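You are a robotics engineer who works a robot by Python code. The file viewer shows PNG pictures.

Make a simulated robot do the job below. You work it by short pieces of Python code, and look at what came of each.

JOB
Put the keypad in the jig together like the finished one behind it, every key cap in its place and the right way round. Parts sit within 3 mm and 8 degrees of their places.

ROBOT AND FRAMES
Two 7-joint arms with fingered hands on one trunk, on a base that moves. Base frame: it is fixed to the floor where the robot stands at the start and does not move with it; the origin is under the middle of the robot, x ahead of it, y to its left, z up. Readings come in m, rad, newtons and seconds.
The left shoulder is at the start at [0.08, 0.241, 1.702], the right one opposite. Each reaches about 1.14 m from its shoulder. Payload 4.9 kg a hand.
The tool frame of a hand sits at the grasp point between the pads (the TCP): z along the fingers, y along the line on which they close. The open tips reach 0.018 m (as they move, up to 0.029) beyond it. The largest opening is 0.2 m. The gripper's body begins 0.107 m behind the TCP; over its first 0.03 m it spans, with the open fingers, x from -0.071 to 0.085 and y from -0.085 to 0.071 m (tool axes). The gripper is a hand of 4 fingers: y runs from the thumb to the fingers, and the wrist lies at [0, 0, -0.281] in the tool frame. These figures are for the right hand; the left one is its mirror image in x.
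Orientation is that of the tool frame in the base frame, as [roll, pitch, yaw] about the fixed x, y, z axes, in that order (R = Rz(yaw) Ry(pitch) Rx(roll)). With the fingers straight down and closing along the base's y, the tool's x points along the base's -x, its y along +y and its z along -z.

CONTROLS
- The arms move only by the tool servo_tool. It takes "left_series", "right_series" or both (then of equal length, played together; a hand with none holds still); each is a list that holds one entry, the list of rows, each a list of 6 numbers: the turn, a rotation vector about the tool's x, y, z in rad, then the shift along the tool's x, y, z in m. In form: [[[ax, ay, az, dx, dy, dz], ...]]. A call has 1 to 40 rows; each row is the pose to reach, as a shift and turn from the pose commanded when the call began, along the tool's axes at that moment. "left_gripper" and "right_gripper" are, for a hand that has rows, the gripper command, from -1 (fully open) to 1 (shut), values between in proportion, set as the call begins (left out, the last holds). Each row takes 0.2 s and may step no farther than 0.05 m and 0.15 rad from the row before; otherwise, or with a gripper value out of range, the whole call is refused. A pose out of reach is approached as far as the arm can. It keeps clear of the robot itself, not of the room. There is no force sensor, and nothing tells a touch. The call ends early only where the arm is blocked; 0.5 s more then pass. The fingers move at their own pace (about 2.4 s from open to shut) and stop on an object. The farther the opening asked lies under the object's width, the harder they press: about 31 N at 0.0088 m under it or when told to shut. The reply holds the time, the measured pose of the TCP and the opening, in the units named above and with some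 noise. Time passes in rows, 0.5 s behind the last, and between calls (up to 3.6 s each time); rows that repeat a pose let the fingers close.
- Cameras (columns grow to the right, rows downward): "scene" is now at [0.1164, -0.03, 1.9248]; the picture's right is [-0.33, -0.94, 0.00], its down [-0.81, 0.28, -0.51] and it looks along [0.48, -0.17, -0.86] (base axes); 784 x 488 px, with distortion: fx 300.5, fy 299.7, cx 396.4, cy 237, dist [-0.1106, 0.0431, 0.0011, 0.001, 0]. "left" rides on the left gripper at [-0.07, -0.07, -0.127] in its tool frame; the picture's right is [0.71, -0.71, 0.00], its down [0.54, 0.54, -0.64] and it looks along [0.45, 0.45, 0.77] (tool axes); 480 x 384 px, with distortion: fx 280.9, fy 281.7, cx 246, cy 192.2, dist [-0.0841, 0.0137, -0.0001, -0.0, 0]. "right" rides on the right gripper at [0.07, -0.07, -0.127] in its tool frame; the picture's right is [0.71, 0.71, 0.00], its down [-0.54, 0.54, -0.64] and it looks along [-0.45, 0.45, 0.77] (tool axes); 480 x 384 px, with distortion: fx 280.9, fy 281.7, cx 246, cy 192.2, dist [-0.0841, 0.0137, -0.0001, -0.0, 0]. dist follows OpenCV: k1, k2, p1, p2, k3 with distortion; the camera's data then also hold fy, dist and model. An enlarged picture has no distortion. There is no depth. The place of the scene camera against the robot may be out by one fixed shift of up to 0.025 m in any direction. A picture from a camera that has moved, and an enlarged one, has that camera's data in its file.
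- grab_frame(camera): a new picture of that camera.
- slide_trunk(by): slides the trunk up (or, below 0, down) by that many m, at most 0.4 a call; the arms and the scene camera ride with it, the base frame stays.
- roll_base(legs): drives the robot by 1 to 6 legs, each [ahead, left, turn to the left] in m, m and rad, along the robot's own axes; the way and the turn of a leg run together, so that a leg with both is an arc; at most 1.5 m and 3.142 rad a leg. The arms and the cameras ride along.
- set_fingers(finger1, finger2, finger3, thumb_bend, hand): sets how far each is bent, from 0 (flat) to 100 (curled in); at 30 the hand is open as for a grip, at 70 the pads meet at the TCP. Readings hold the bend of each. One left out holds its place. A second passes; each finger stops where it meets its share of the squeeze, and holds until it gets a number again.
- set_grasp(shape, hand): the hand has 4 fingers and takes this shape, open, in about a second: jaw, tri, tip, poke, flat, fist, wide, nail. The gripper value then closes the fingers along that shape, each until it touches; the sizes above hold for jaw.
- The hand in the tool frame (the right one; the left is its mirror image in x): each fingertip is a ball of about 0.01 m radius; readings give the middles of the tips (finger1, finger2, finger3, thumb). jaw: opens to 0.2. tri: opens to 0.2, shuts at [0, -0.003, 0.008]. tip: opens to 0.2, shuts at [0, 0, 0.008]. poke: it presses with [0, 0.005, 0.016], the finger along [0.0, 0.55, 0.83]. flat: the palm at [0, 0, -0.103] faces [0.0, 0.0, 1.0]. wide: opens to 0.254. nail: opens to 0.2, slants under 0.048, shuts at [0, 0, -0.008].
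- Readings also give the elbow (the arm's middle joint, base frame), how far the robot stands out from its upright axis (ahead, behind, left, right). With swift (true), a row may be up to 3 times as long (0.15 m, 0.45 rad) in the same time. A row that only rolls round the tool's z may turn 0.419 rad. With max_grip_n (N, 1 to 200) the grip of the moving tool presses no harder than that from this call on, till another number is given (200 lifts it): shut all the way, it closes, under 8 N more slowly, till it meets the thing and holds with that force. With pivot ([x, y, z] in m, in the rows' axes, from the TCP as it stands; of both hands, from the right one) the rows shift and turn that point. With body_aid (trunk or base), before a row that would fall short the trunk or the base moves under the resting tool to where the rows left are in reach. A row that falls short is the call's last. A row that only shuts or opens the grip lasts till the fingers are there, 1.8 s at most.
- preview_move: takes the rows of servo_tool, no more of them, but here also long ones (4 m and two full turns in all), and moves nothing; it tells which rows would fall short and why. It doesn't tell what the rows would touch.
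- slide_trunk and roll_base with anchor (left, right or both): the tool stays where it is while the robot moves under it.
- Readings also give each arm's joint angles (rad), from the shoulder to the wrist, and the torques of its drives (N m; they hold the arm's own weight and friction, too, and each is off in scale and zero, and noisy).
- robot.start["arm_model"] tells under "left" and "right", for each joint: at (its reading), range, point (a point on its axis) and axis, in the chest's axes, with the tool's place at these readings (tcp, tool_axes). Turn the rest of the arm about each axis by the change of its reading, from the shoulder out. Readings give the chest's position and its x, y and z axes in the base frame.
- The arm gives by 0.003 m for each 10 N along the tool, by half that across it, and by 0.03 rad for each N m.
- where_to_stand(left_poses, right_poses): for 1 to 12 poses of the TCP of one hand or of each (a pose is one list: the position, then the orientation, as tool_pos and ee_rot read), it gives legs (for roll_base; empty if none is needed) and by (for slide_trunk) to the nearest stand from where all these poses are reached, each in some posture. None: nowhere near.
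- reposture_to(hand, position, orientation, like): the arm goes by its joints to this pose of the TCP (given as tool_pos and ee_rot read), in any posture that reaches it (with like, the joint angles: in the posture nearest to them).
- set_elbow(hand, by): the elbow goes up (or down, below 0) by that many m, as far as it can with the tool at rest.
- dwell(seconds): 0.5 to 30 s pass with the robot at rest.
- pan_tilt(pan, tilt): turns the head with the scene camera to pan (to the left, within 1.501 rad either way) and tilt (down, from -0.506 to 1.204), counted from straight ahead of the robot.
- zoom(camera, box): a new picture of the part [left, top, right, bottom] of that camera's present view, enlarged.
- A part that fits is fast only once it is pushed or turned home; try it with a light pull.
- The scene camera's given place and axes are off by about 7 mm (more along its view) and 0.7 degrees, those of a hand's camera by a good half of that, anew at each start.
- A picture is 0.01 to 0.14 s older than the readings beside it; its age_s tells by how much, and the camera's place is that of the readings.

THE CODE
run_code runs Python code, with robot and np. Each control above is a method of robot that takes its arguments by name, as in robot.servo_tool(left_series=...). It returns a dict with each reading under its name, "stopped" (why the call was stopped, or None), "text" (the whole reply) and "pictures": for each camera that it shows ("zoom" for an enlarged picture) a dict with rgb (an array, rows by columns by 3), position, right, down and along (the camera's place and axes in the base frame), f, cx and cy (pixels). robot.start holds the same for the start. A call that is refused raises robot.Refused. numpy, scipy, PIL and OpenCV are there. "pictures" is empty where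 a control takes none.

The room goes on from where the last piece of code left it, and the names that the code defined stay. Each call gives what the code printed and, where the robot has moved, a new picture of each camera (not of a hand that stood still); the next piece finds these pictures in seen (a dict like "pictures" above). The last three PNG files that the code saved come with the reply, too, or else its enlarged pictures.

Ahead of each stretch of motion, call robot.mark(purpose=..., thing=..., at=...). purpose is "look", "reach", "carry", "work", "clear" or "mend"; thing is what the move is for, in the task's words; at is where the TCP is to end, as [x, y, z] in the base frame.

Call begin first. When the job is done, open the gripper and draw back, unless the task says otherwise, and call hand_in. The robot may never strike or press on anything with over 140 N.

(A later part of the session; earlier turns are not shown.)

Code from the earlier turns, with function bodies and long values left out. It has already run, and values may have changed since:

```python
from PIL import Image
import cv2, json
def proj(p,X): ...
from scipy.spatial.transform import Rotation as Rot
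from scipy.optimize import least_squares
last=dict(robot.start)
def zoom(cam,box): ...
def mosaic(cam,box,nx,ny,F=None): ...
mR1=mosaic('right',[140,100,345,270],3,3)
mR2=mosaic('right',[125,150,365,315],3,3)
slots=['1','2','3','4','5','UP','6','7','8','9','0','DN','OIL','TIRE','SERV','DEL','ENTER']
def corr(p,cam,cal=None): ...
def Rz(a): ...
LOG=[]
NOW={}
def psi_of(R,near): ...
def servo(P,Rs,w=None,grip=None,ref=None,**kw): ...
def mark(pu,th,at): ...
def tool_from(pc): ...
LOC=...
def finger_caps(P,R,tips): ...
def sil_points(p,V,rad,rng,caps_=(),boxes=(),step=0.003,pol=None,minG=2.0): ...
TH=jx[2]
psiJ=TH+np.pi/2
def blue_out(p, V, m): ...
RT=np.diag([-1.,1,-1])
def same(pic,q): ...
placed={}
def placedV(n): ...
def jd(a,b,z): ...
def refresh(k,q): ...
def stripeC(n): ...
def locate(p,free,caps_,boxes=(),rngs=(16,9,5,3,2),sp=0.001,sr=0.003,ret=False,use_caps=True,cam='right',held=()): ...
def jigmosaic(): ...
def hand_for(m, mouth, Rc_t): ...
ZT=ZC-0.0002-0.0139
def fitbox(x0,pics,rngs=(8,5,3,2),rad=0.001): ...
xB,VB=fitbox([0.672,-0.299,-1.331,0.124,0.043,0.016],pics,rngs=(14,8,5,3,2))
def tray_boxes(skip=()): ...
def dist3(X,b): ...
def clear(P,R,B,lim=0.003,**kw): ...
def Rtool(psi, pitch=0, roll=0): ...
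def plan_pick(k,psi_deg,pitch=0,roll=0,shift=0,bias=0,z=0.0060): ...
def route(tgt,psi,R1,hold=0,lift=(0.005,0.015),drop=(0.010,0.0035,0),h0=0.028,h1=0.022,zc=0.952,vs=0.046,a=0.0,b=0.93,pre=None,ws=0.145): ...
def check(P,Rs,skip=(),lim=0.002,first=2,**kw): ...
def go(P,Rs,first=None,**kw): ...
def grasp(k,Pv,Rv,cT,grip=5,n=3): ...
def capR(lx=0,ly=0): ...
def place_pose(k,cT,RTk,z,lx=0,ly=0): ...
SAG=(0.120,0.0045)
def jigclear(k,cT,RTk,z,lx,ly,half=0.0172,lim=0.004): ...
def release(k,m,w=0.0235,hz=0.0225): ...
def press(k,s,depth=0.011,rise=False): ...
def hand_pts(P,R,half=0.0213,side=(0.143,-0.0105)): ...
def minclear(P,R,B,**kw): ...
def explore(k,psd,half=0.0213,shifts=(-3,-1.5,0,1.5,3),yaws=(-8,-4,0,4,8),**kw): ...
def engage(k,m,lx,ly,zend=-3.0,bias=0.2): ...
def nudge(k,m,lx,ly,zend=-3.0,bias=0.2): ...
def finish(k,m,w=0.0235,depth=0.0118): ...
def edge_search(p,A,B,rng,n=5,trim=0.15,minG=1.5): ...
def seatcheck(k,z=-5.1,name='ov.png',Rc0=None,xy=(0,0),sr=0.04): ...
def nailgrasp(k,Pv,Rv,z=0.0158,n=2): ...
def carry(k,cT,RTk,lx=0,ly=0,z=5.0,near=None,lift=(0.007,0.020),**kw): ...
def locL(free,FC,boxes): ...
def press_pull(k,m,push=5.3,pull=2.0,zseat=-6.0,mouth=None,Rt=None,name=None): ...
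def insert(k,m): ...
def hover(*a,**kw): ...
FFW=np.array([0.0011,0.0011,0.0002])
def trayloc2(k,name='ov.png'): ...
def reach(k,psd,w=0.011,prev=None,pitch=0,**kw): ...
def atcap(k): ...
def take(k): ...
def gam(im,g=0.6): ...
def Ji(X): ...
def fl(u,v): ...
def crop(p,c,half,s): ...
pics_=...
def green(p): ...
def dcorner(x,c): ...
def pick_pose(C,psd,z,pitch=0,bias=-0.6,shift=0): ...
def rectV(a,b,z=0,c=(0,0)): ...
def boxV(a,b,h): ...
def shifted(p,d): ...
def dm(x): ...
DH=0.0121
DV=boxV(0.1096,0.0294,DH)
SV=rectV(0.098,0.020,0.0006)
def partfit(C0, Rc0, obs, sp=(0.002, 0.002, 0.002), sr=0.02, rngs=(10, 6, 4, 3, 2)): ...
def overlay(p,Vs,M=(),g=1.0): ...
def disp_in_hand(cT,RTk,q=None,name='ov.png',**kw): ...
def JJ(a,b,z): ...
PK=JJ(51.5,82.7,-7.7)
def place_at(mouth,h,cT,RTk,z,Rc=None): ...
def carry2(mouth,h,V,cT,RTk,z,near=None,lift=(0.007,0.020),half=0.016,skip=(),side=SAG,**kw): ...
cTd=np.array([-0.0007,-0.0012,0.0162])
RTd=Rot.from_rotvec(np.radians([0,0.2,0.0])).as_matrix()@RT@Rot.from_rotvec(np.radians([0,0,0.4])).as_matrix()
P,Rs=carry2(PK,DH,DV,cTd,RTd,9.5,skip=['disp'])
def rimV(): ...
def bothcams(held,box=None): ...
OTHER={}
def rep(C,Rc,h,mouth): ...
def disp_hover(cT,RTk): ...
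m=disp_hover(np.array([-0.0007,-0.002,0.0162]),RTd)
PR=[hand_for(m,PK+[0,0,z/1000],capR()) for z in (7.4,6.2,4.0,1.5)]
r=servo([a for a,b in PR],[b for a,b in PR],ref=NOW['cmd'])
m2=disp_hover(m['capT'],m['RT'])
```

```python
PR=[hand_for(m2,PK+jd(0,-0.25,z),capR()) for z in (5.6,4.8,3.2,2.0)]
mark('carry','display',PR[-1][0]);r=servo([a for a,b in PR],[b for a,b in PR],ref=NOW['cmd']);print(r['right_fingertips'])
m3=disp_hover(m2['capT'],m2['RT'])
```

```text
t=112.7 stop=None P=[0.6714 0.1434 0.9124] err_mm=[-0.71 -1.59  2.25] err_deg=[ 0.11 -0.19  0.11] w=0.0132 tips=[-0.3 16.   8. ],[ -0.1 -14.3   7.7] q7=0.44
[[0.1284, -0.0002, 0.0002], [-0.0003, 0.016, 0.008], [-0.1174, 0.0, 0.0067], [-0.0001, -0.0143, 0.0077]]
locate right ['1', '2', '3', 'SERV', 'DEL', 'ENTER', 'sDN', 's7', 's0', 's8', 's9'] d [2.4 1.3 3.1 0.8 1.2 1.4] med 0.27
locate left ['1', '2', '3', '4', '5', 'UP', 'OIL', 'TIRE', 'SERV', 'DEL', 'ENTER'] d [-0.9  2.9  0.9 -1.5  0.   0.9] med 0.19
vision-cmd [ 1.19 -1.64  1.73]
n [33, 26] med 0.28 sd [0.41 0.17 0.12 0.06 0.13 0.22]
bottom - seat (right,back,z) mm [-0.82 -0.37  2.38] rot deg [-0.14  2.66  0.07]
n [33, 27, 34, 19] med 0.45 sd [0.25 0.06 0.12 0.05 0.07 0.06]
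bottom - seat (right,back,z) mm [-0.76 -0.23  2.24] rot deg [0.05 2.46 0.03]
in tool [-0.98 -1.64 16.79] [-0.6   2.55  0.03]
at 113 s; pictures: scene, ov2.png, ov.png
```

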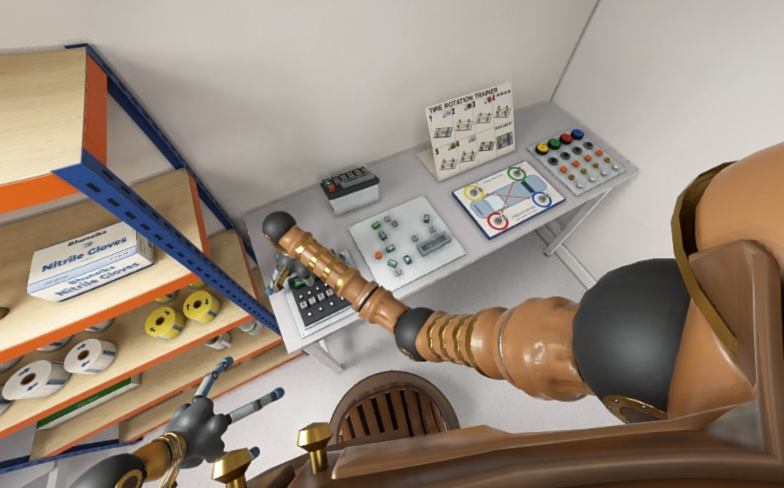

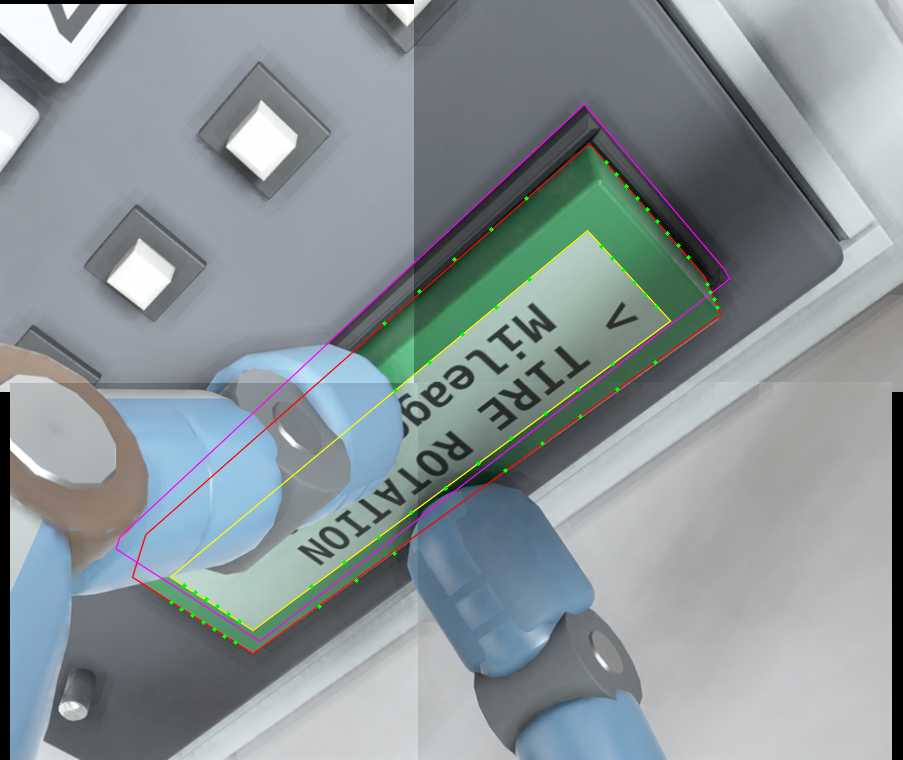

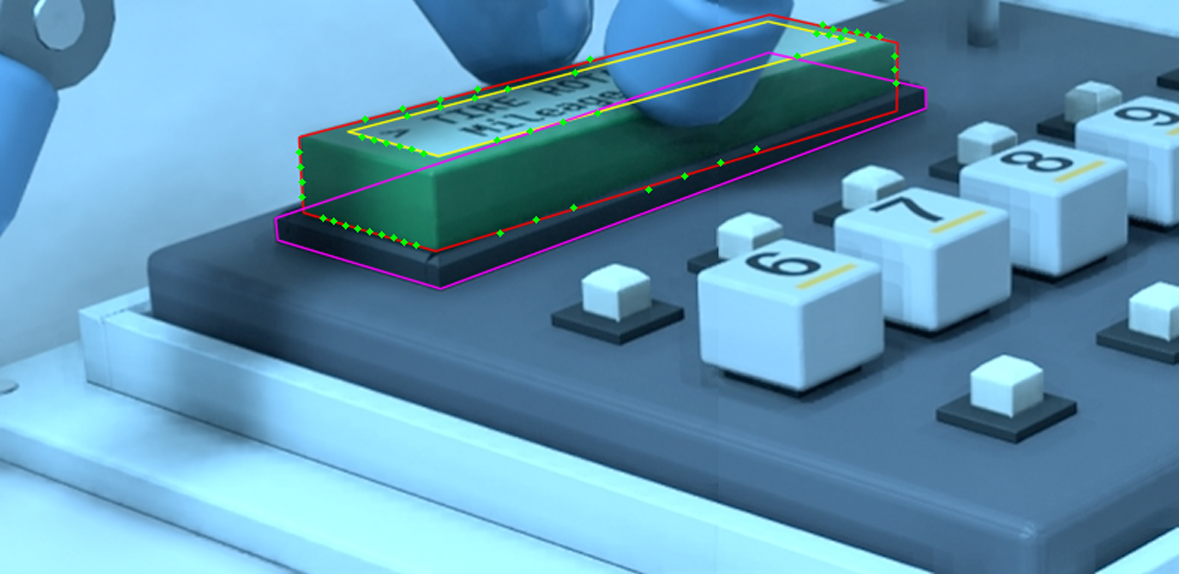

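```python
c0,R0=NOW['cmd'];P=[c0+jd(*d) for d in((1.0,0.1,1.8),(1.7,0.15,1.6),(1.6,0.15,0.2),(1.3,0.15,-0.8))]
mark('carry','display',P[-1]);r=servo(P,[R0]*4,ref=NOW['cmd']);print(r['right_fingertips'])
RTg=Rot.from_rotvec([0,0,0]).as_matrix()@m2['RT']
cT,RTk,*_=disp_in_hand(m3['capT'],m3['RT'],name='ov3.png',rngs=(16,10,6,4,3,2),sr=0.04)
m4=disp_hover(m3['capT'],RTk)
```

```text
t=113.7 stop=None P=[0.672  0.1453 0.9094] err_mm=[-0.48  1.56  0.08] err_deg=[ 0.02 -0.23  0.24] w=0.0132 tips=[-0.3 16.   8. ],[  0.7 -15.2   6.8] q7=0.436
[[0.1284, -0.0002, 0.0002], [-0.0003, 0.016, 0.008], [-0.1174, 0.0, 0.0067], [0.0007, -0.0152, 0.0068]]
n [28, 26] med 0.24 sd [0.36 0.17 0.12 0.06 0.12 0.21]
in tool [-0.7  -2.04 16.09] [-1.16  1.62  0.35]
locate right ['1', '2', '3', 'SERV', 'DEL', 'ENTER', 'sDN', 's7', 's0', 's8', 's9'] d [ 4.2 -0.2  3.4 -1.4  3.6  1.5] med 0.27
locate left ['1', '2', '3', '4', '5', 'UP', 'OIL', 'TIRE', 'SERV', 'DEL', 'ENTER'] d [-0.8  2.9  0.9 -1.6 -0.1  0.6] med 0.2
vision-cmd [ 1.28 -1.43  0.84]
n [33, 26] med 0.29 sd [0.35 0.19 0.13 0.06 0.14 0.24]
bottom - seat (right,back,z) mm [ 0.51 -0.38  0.99] rot deg [-0.58  1.15  0.33]
n [33, 26, 24, 11] med 0.53 sd [0.27 0.07 0.11 0.05 0.07 0.07]
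bottom - seat (right,back,z) mm [ 0.63 -0.15  0.65] rot deg [-0.39  0.86  0.21]
in tool [-0.9  -1.71 16.69] [-0.95  1.01  0.15]
at 114 s; pictures: scene, ov3.png, ov2.png, ov.png
```

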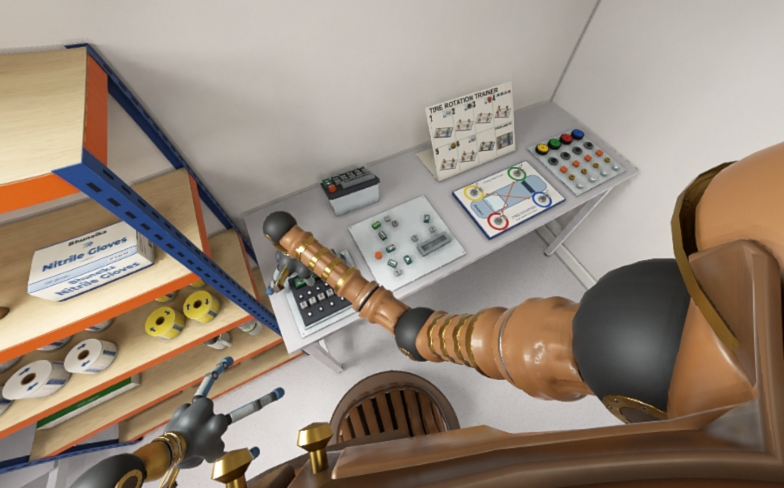

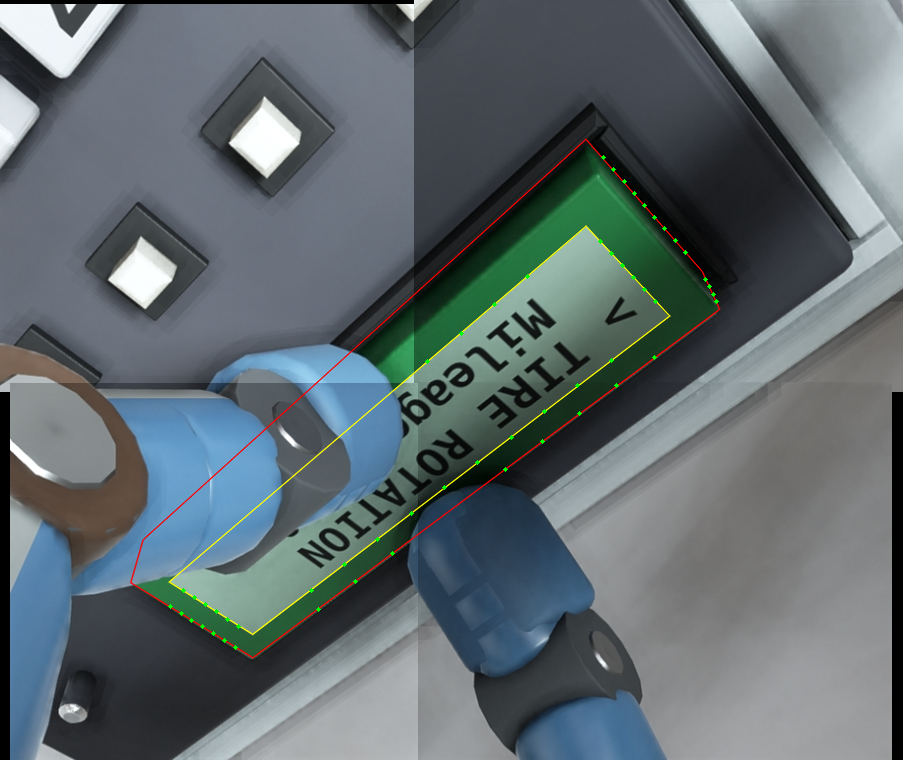

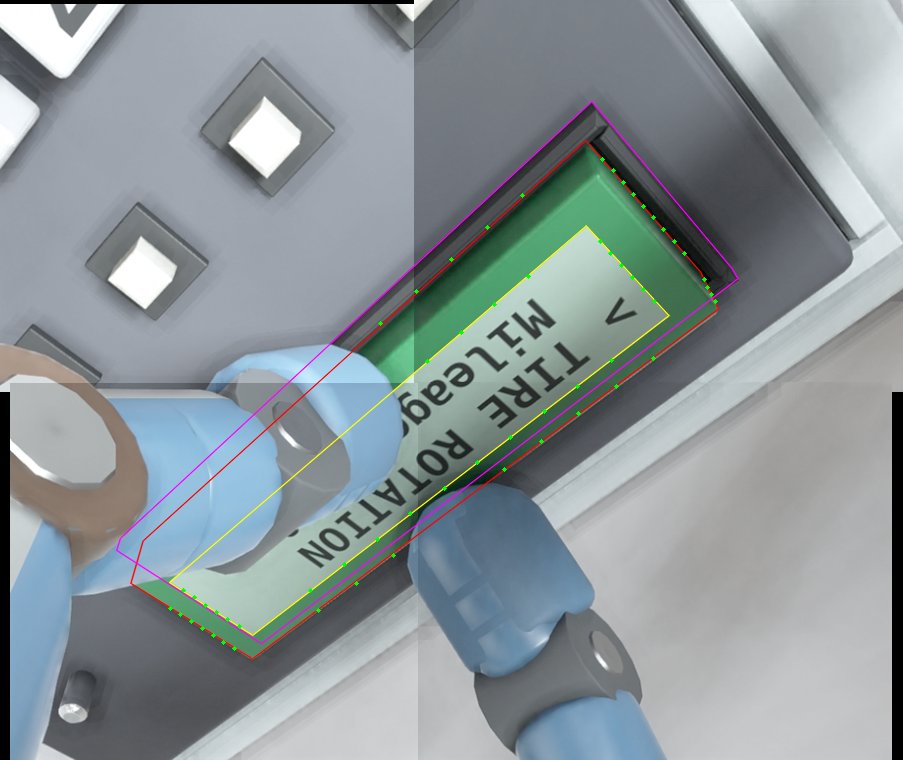

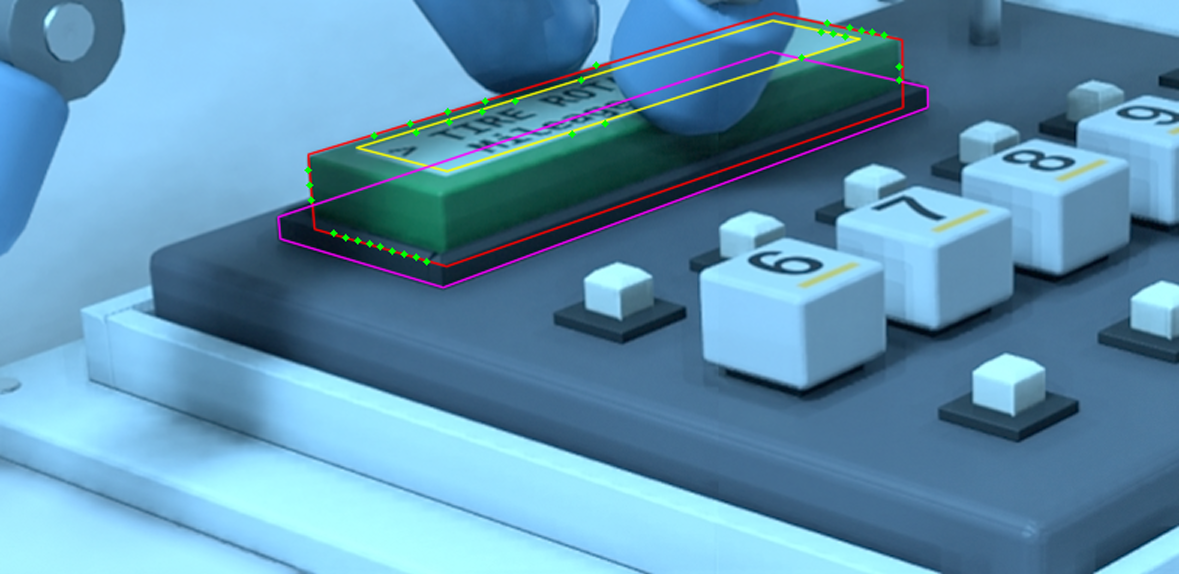

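```python
c0,R0=NOW['cmd'];P=[c0+jd(-0.5,0.1,z) for z in(-2.0,-5.2,-5.2,-1.0,3.0)]
mark('work','display',P[-1]);r=servo(P,[R0]*5,ref=NOW['cmd']);print(r['right_fingertips'])
cT,RTk,*_=disp_in_hand(m4['capT'],m4['RT'],name='ov3.png',rngs=(16,10,6,4,3,2),sr=0.04)
m5=disp_hover(m4['capT'],RTk)
```

```text
t=115.0 stop=None P=[0.6729 0.1449 0.9111] err_mm=[ 0.42  0.59 -1.17] err_deg=[ 0.05 -0.21  0.29] w=0.0132 tips=[-0.3 16.   8. ],[  0.7 -15.2   6.8] q7=0.438
[[0.1284, -0.0002, 0.0002], [-0.0003, 0.016, 0.008], [-0.1174, 0.0, 0.0067], [0.0007, -0.0152, 0.0068]]
n [28, 26] med 0.19 sd [0.36 0.19 0.13 0.06 0.14 0.24]
in tool [-0.86 -1.8  16.43] [-1.03  1.1   0.21]
locate right ['1', '2', '3', 'SERV', 'DEL', 'ENTER', 'sDN', 's7', 's0', 's8', 's9'] d [ 2.  -2.   2.4 -0.8  0.9  1.4] med 0.28
locate left ['1', '2', '3', '4', '5', 'UP', 'OIL', 'TIRE', 'SERV', 'DEL', 'ENTER'] d [-0.8  2.7  0.7 -1.5 -0.1  0.9] med 0.18
vision-cmd [ 0.9  -1.06 -1.81]
n [33, 26] med 0.41 sd [0.38 0.22 0.14 0.07 0.16 0.27]
bottom - seat (right,back,z) mm [-0.01 -0.19  0.86] rot deg [-0.28  0.37  0.18]
n [33, 26, 27, 9] med 0.61 sd [0.27 0.08 0.11 0.05 0.07 0.08]
bottom - seat (right,back,z) mm [-0.11 -0.37  1.11] rot deg [-0.62  0.65  0.33]
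in tool [-1.   -1.67 16.59] [-1.17  0.95  0.25]
at 115 s; pictures: scene, ov3.png, ov2.png, ov.png
```

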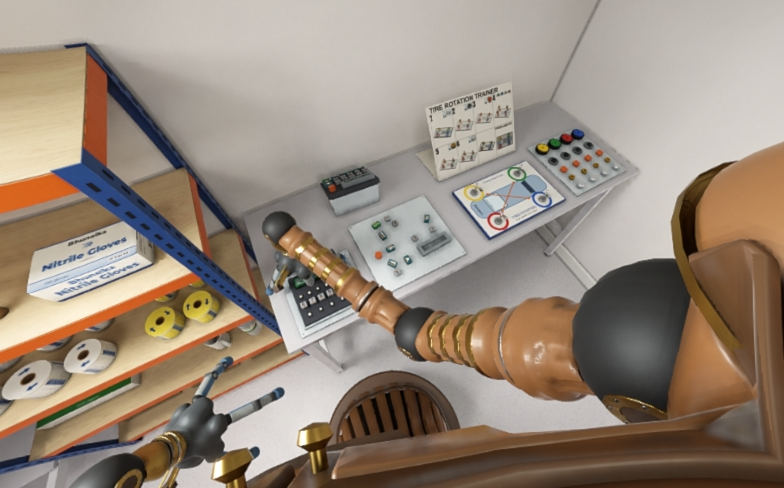

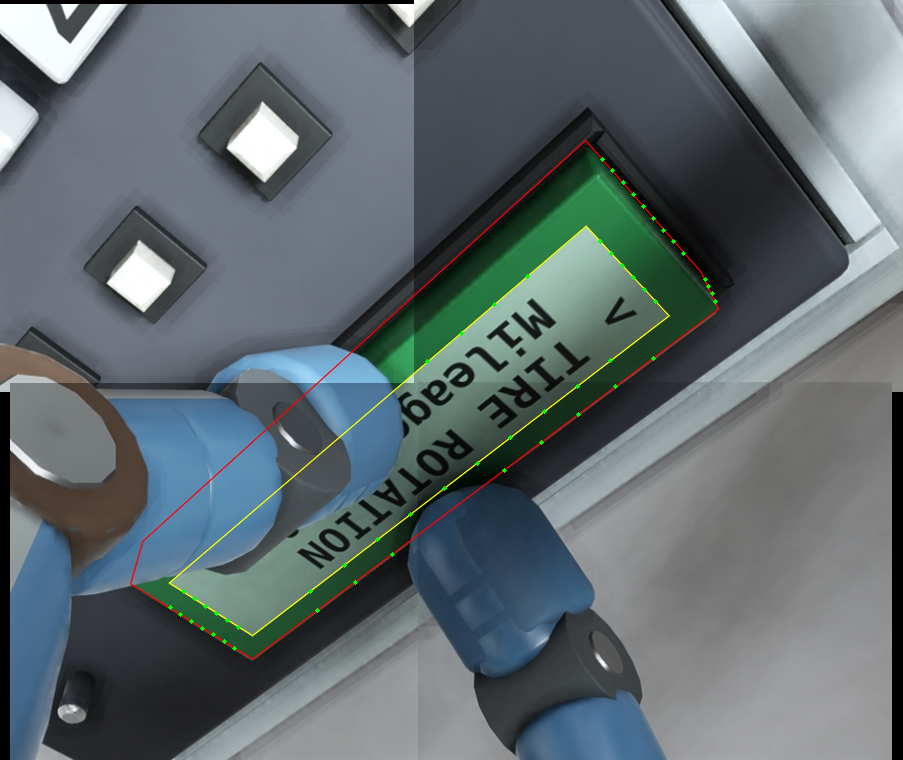

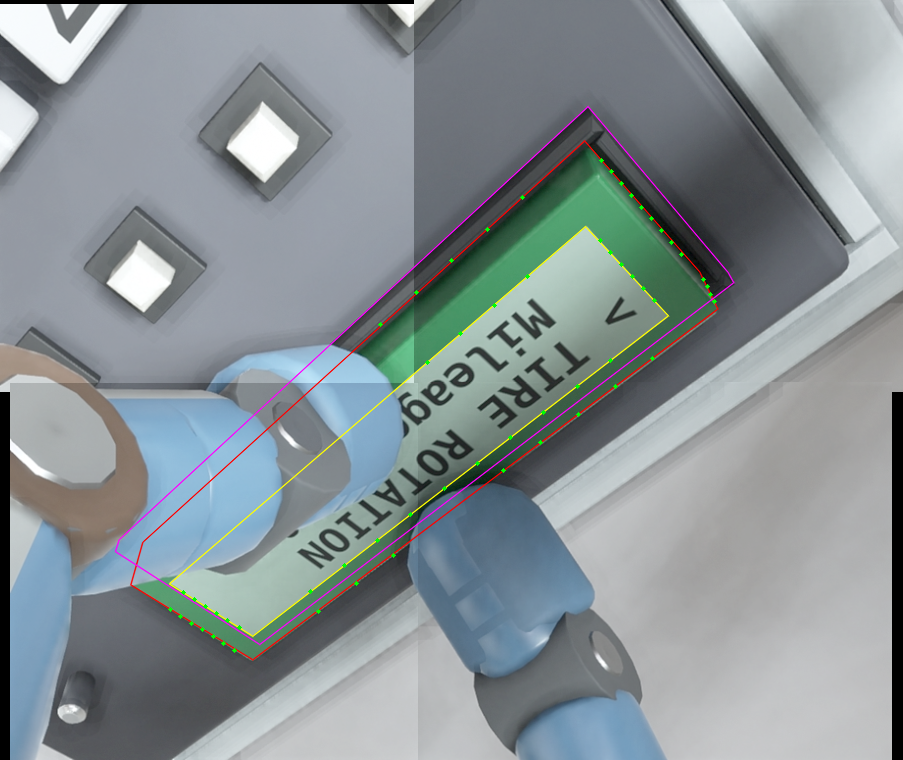

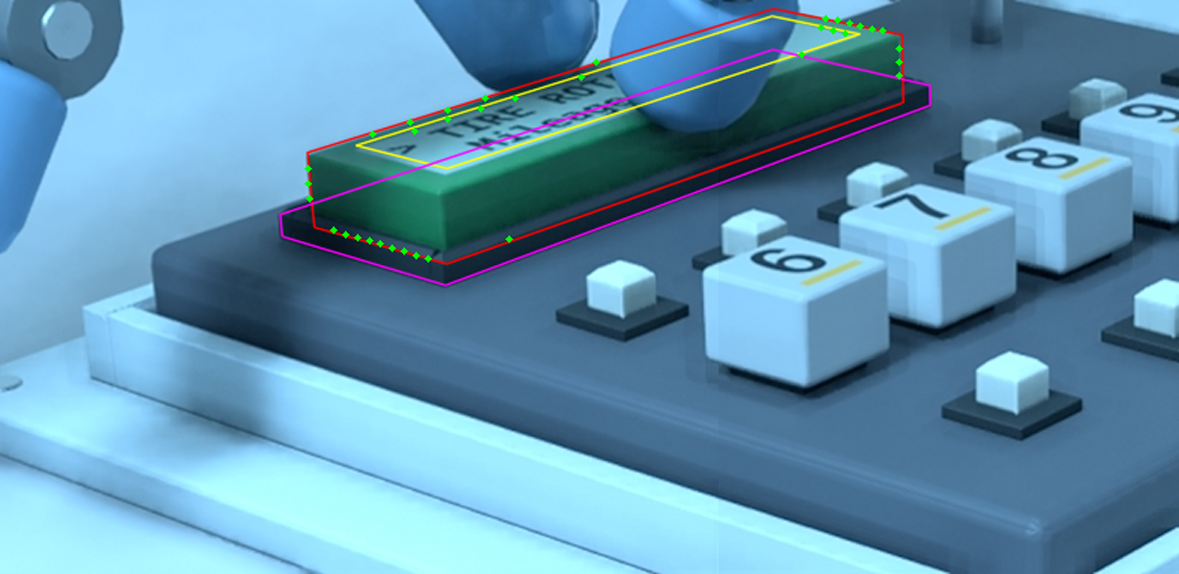

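```python
def notbottom(m): return m[(m[:,0]>=4)|(m[:,1]>=4)] if len(m) else m
def refit(mm,name):
    g,gl=mm['g'],mm['gl'];FC=finger_caps(mm['Pv'],mm['Rv'],last['right_fingertips']);TV=rectV(0.1096,0.0294)
    oR=[(g,DV,lambda p,V,r:notbottom(blue_out(p,V,sil_points(p,V,0,min(r,4),FC,minG=4))),0.5),(g,SV,lambda p,V,r:sil_points(p,V,0,min(r,6),FC,pol=1,minG=6),1)]
    oL=[(gl,DV,lambda p,V,r:notbottom(sil_points(p,V,0,min(r,4),FC,minG=6,pol=-1)),1.0),(gl,SV,lambda p,V,r:sil_points(p,V,0,r,FC,pol=1,minG=8),1.5)]
    C,Rc,M=partfit(PK+[0,0,DH+0.0002],capR(),oR+oL,sp=(.001,.001,.001),sr=0.01,rngs=(6,5,3,2));rep(C,Rc,DH,PK)
    return cv2.resize(overlay(gl,[DV@Rc.T+C,SV@Rc.T+C],M,0.7)[::-1,::-1],None,fx=1.5,fy=1.5,interpolation=cv2.INTER_CUBIC)[:330]
Image.fromarray(np.vstack([refit(m4,''),refit(m5,'')])).save('ov.png')
for l in LOG[-5:]: print(l[0],np.array(l[7]).round(2))
```

```text
n [19, 26, 10, 19] med 0.41 sd [0.23 0.05 0.12 0.06 0.07 0.05]
bottom - seat (right,back,z) mm [0.85 0.27 0.16] rot deg [ 0.28  0.47 -0.03]
n [19, 26, 12, 19] med 0.24 sd [0.21 0.06 0.12 0.04 0.07 0.05]
bottom - seat (right,back,z) mm [0.07 0.08 0.54] rot deg [0.17 0.2  0.07]
110.6 [ 0.9  24.93  0.9  13.4   0.13 -0.04  0.  ]
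111.7 [-1.16 24.19  0.17 12.37  0.31  0.27  0.11]
112.7 [-0.64 23.43 -0.26 10.69  0.82  0.38 -0.01]
113.7 [-0.51 23.53  0.2  12.65  0.19 -0.21  0.02]
115.0 [-0.27 24.91  0.44 13.39  0.35 -0.02  0.04]
at 115 s; pictures: ov.png
```

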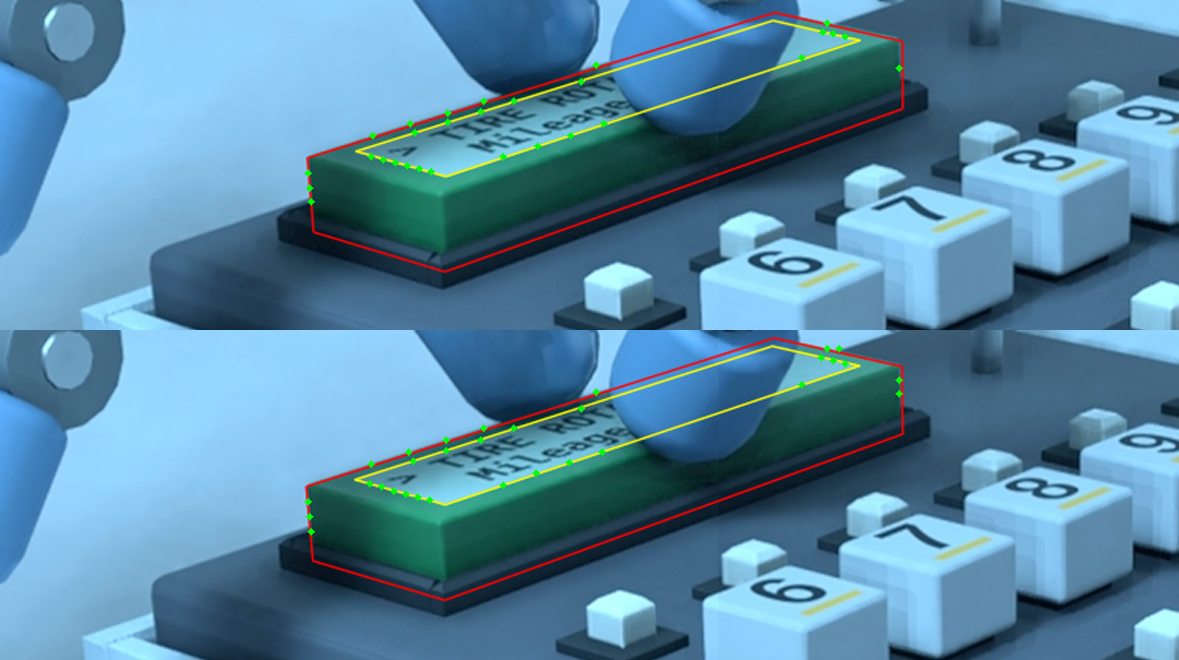

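```python
tiles=[];CB={}
for n in('mR1','mR2','mS2','mL2'):
    cam,p_=pics_[n];q_=corr(p_,cam);X=np.r_[xB[:2],ZT+0.008];u,v=proj(q_,X)[0];d=(X-q_['position'])@q_['along']
    half=0.075*q_['f']/d;c=crop(q_,(u,v),half,322/half);c['rgb']=cv2.resize(c['rgb'],(644,644));CB[n]=c
    Cb=np.r_[xB[:2],ZT+xB[5]];tiles.append(overlay(c,[boxV(*xB[3:6])@Rz(xB[2]).T+Cb,rectV(0.098,0.020)@Rz(xB[2]).T+Cb],g=0.8))
Image.fromarray(np.vstack([np.hstack(tiles[i:i+2]) for i in range(0,len(tiles),2)])).save('ov.png')
pS_=robot.grab_frame(camera='scene')['pictures']['scene']
gm=zoom('scene',[315,155,390,215]);Image.fromarray(cv2.resize(gm['rgb'],None,fx=2,fy=2,interpolation=cv2.INTER_CUBIC)).save('ov2.png')
```

```text
at 115 s; pictures: ov.png, ov2.png
```

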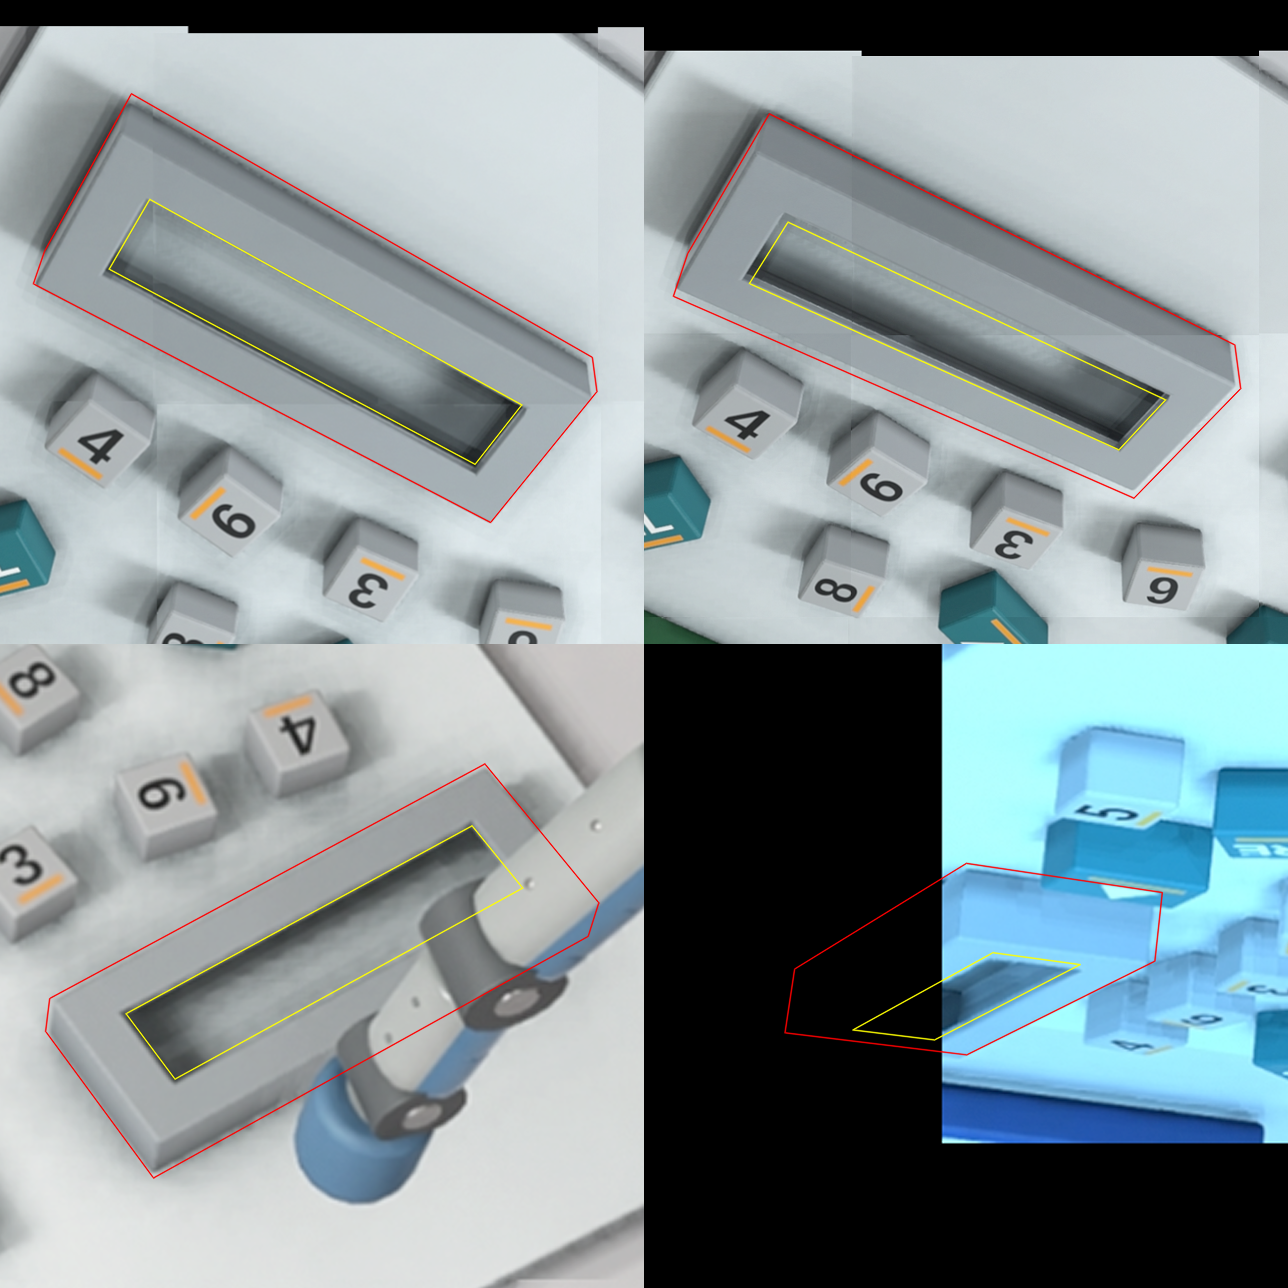

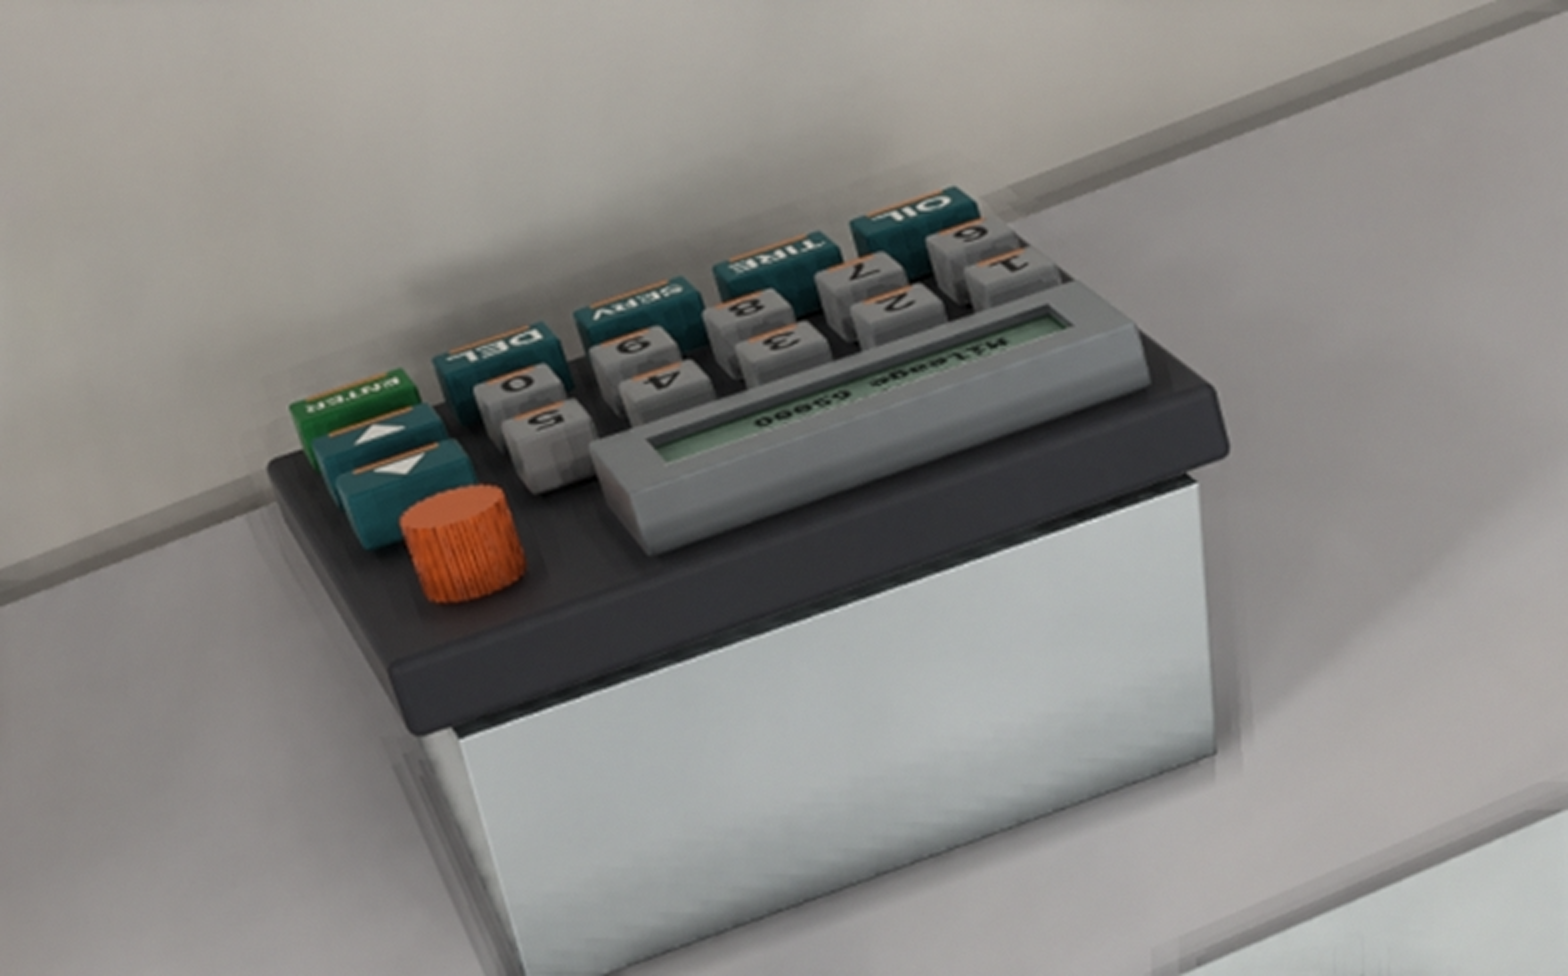

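```python
PB=[dict(corr(mR1,'right')),dict(corr(mR2,'right'))]
def bm(x):
    C=np.array([x[0],x[1],ZT+x[5]]);R=Rz(x[2]);return boxV(*x[3:6])@R.T+C,rectV(x[6],x[7],0,x[8:10])@R.T+C
ob=[('mR1',{(1,-1,0):(132,100),(1,-1,1):(122,133),(1,1,1):(37,283),(-1,1,1):(490,520),(-1,-1,1):(592,391),(-1,-1,0):(587,361)},{(1,-1):(146,199),(1,1):(103,273),(-1,1):(477,473),(-1,-1):(527,406)}),
    ('mR2',{(1,-1,0):(769-644,115),(1,-1,1):(757-644,151),(1,1,1):(676-644,288),(-1,1,1):(1133-644,491),(-1,-1,1):(1236-644,385),(-1,-1,0):(1230-644,343)},{(1,-1):(784-644,213),(1,1):(743-644,278),(-1,1):(1120-644,451),(-1,-1):(1169-644,397)})]
def f_(x):
    r=[]
    for i,(n,o,w_) in enumerate(ob):
        for c,uv in o.items(): r+=list(proj(CB[n],dcorner(x,c))[0]+x[10+2*i:12+2*i]-np.array(uv))
        for c,uv in w_.items(): r+=list(proj(CB[n],np.array([x[0],x[1],ZT+x[5]])+Rz(x[2])@np.array([c[0]*x[6]/2+x[8],c[1]*x[7]/2+x[9],0]))[0]+x[10+2*i:12+2*i]-np.array(uv))
    return np.r_[r,x[10:]/2.5]
s=least_squares(f_,np.r_[xB,0.1,0.021,0,0,np.zeros(4)],x_scale='jac');x=s.x;print(x[:2],np.degrees(x[2]),(x[3:10]*1000).round(2),x[10:].round(1),np.abs(s.fun).max())
xB=x[:6].copy();BH=xB[5];Cb=np.r_[xB[:2],ZT+BH];psd=np.degrees(xB[2])+90
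placed['disp']=PK+[0,0,DH]
for pitch in (0,1,2):
    tgt,R1,cT=pick_pose(Cb,psd,0.0162,pitch)
    print(pitch,clear(tgt,R1,tray_boxes(['bezel']),lim=0.006,half=0.028),[clear(tgt,R1,tray_boxes(['bezel']),lim=0.006,half=0.022,side=sd) for sd in((0.135,-0.004),(0.127,0.002),SAG,(0.115,0.006))])
```

```text
[ 0.6725 -0.2997] -77.11952448763485 [122.43  43.19  14.68 100.38  21.5   -0.32   0.56] [ 0.3  3.7 -0.2 -2.5] 3.875902337948844
0 [] [[], ['f1-UP:4.2'], ['f1-UP:1.6'], ['f1-UP:0.1']]
1 [] [[], [], ['f1-UP:3.7'], ['f1-UP:2.1']]
2 [] [[], [], ['f1-UP:5.8'], ['f1-UP:4.1']]
at 115 s; pictures: none, as the robot has not moved
```

```python
BH=0.0149;BV=boxV(0.1224,0.043,BH);WV=rectV(0.1004,0.0215);Cb=np.r_[xB[:2],ZT+BH]
OTHER['disp']=DV@Rz(TH).T+placed['disp']
tgt,R1,cT=pick_pose(Cb,psd,0.0172,1.5,bias=-1.2);tgt=tgt+FFW
c0,R0=NOW['cmd'];pre=([c0-[0,0,0.002]]*2,[R0]*2)
P,Rs=route(tgt,np.radians(psd),R1,hold=0,lift=(0.004,0.013),h0=0.02,zc=0.958,drop=(0.009,0.003,0),h1=0.02,pre=pre)
check(P,Rs,skip=['bezel'],lim=0.003,first=4,half=0.028)
mark('reach','display bezel',P[-1]);r=go(P,Rs,w=0.036)
q,Pv,Rv=trayloc2('bezel',name='ov2.png')
gB_=same(mosaic('right',[135,35,385,265],3,2),q);Rb=Rz(xB[2])
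Image.fromarray(overlay(gB_,[BV@Rb.T+Cb,WV@Rb.T+Cb])).save('ov.png');print(r['right_fingertips'],Rv.T@(Cb-Pv)*1000)
```

```text
18 rows; near: {}
every row is in reach
t=119.0 stop=None P=[ 0.6751 -0.3008  0.8901] err_mm=[ 0.23 -2.03 -0.34] err_deg=[ 0.02 -0.03 -0.36] w=0.0369 tips=[ 0.3 27.9  8.2],[  0.8 -28.    7.4] q7=-0.464
seen ['3'] off [] rms 0.04 vision-cmd [ 0.65 -1.51 -0.08]
[[0.146, -0.0007, -0.0124], [0.0003, 0.0279, 0.0082], [-0.1458, -0.0002, -0.0124], [0.0008, -0.028, 0.0074]] [ 0.762  -2.8451 17.3401]
at 119 s; pictures: scene, right, ov2.png, ov.png
```

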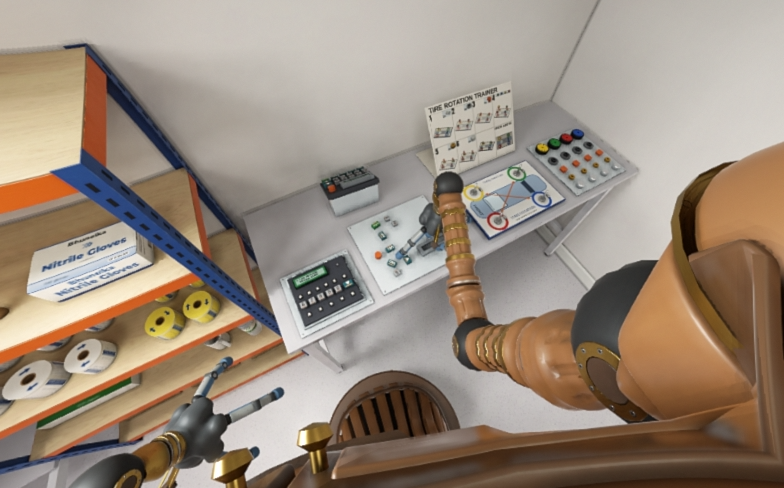

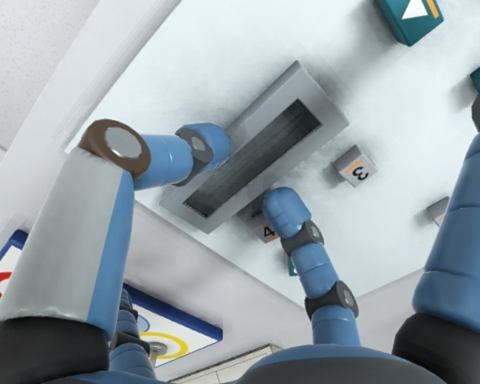

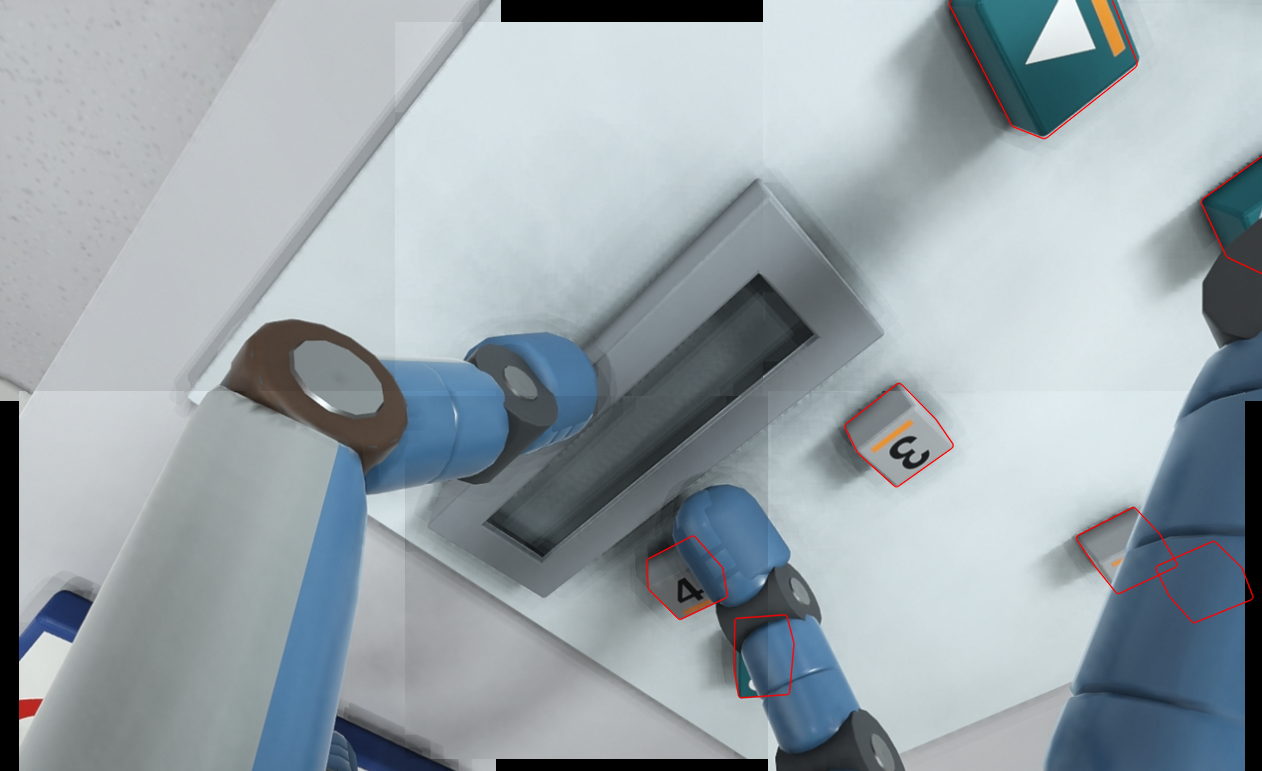

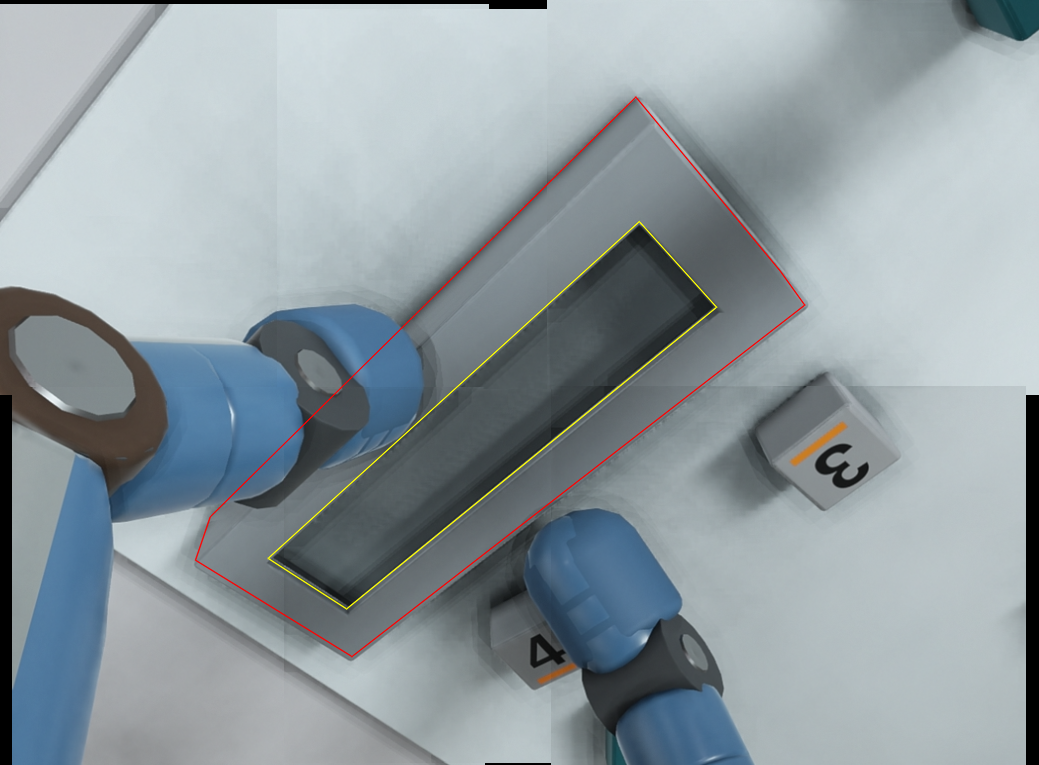

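```python
def bez_obs(g,FC,wr=6,pol=-1,w=0.6):
    return [(g,BV,lambda p,V,r:blue_out(p,V,sil_points(p,V,0,min(r,5),FC,minG=3)),w),(g,WV,lambda p,V,r:sil_points(p,V,0,min(r,wr),FC,pol=pol,minG=6),1)]
def bez_in_hand(cT,RTk,q=None,name='ov.png',**kw):
    g=mosaic('right',[135,35,385,265],3,2);g=corr(g,'right') if q is None else same(g,q);P_,R_=tool_from(g);FC=finger_caps(P_,R_,last['right_fingertips'])
    C,Rc,M=partfit(P_+R_@cT,R_@RTk,bez_obs(g,FC,wr=10),**kw)
    Image.fromarray(overlay(g,[BV@Rc.T+C,WV@Rc.T+C],M)).save(name)
    c=R_.T@(C-P_);print('in tool',(c*1000).round(2),np.degrees(Rot.from_matrix((R_@RT).T@Rc).as_rotvec()).round(2));return c,R_.T@Rc,C,Rc,g,M
cT,RTk,C,Rc,g,M=bez_in_hand(Rv.T@(Cb-Pv),Rv.T@Rb,q=q,sr=0.005);print((C-Cb)*1000,np.degrees(Rot.from_matrix(Rb.T@Rc).as_rotvec()))
qL=locate(corr(mosaic('left',[185,185,330,258],3,2),'left'),[n for n in slots if n not in placed],[],[placedV(n) for n in placed if n in LOC],rngs=(8,5,3,2),cam='left')
gl=same(mosaic('left',[245,195,320,240],2,1),qL)
C,Rc,M=partfit(PK+[0,0,DH],capR(),[(gl,DV,lambda p,V,r:notbottom(sil_points(p,V,0,min(r,4),minG=6,pol=-1)),1.0),(gl,SV,lambda p,V,r:sil_points(p,V,0,r,pol=1,minG=8),1.5)],sp=(.0004,.0004,.001),sr=0.004,rngs=(6,4,2));rep(C,Rc,DH,PK)
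Image.fromarray(cv2.resize(overlay(gl,[DV@Rc.T+C,SV@Rc.T+C],M,0.7)[::-1,::-1],None,fx=1.5,fy=1.5,interpolation=cv2.INTER_CUBIC)).save('ov2.png')
```

```text
n [29, 29] med 0.26 sd [0.25 0.18 0.13 0.05 0.12 0.2 ]
in tool [ 0.91 -3.21 16.46] [-0.07  0.63  0.37]
[-0.3851  0.045   0.8847] [0.0109 2.1608 0.0256]
locate left ['1', '2', '3', '4', '5', 'UP', 'OIL', 'TIRE', 'SERV', 'DEL', 'ENTER'] d [-0.5  2.  -1.9 -0.8  0.3  0.9] med 0.21
n [18, 32] med 0.31 sd [0.17 0.05 0.19 0.43 0.41 0.18]
bottom - seat (right,back,z) mm [ 0.47  0.02 -0.01] rot deg [0.47 0.09 0.22]
at 119 s; pictures: ov.png, ov2.png
```

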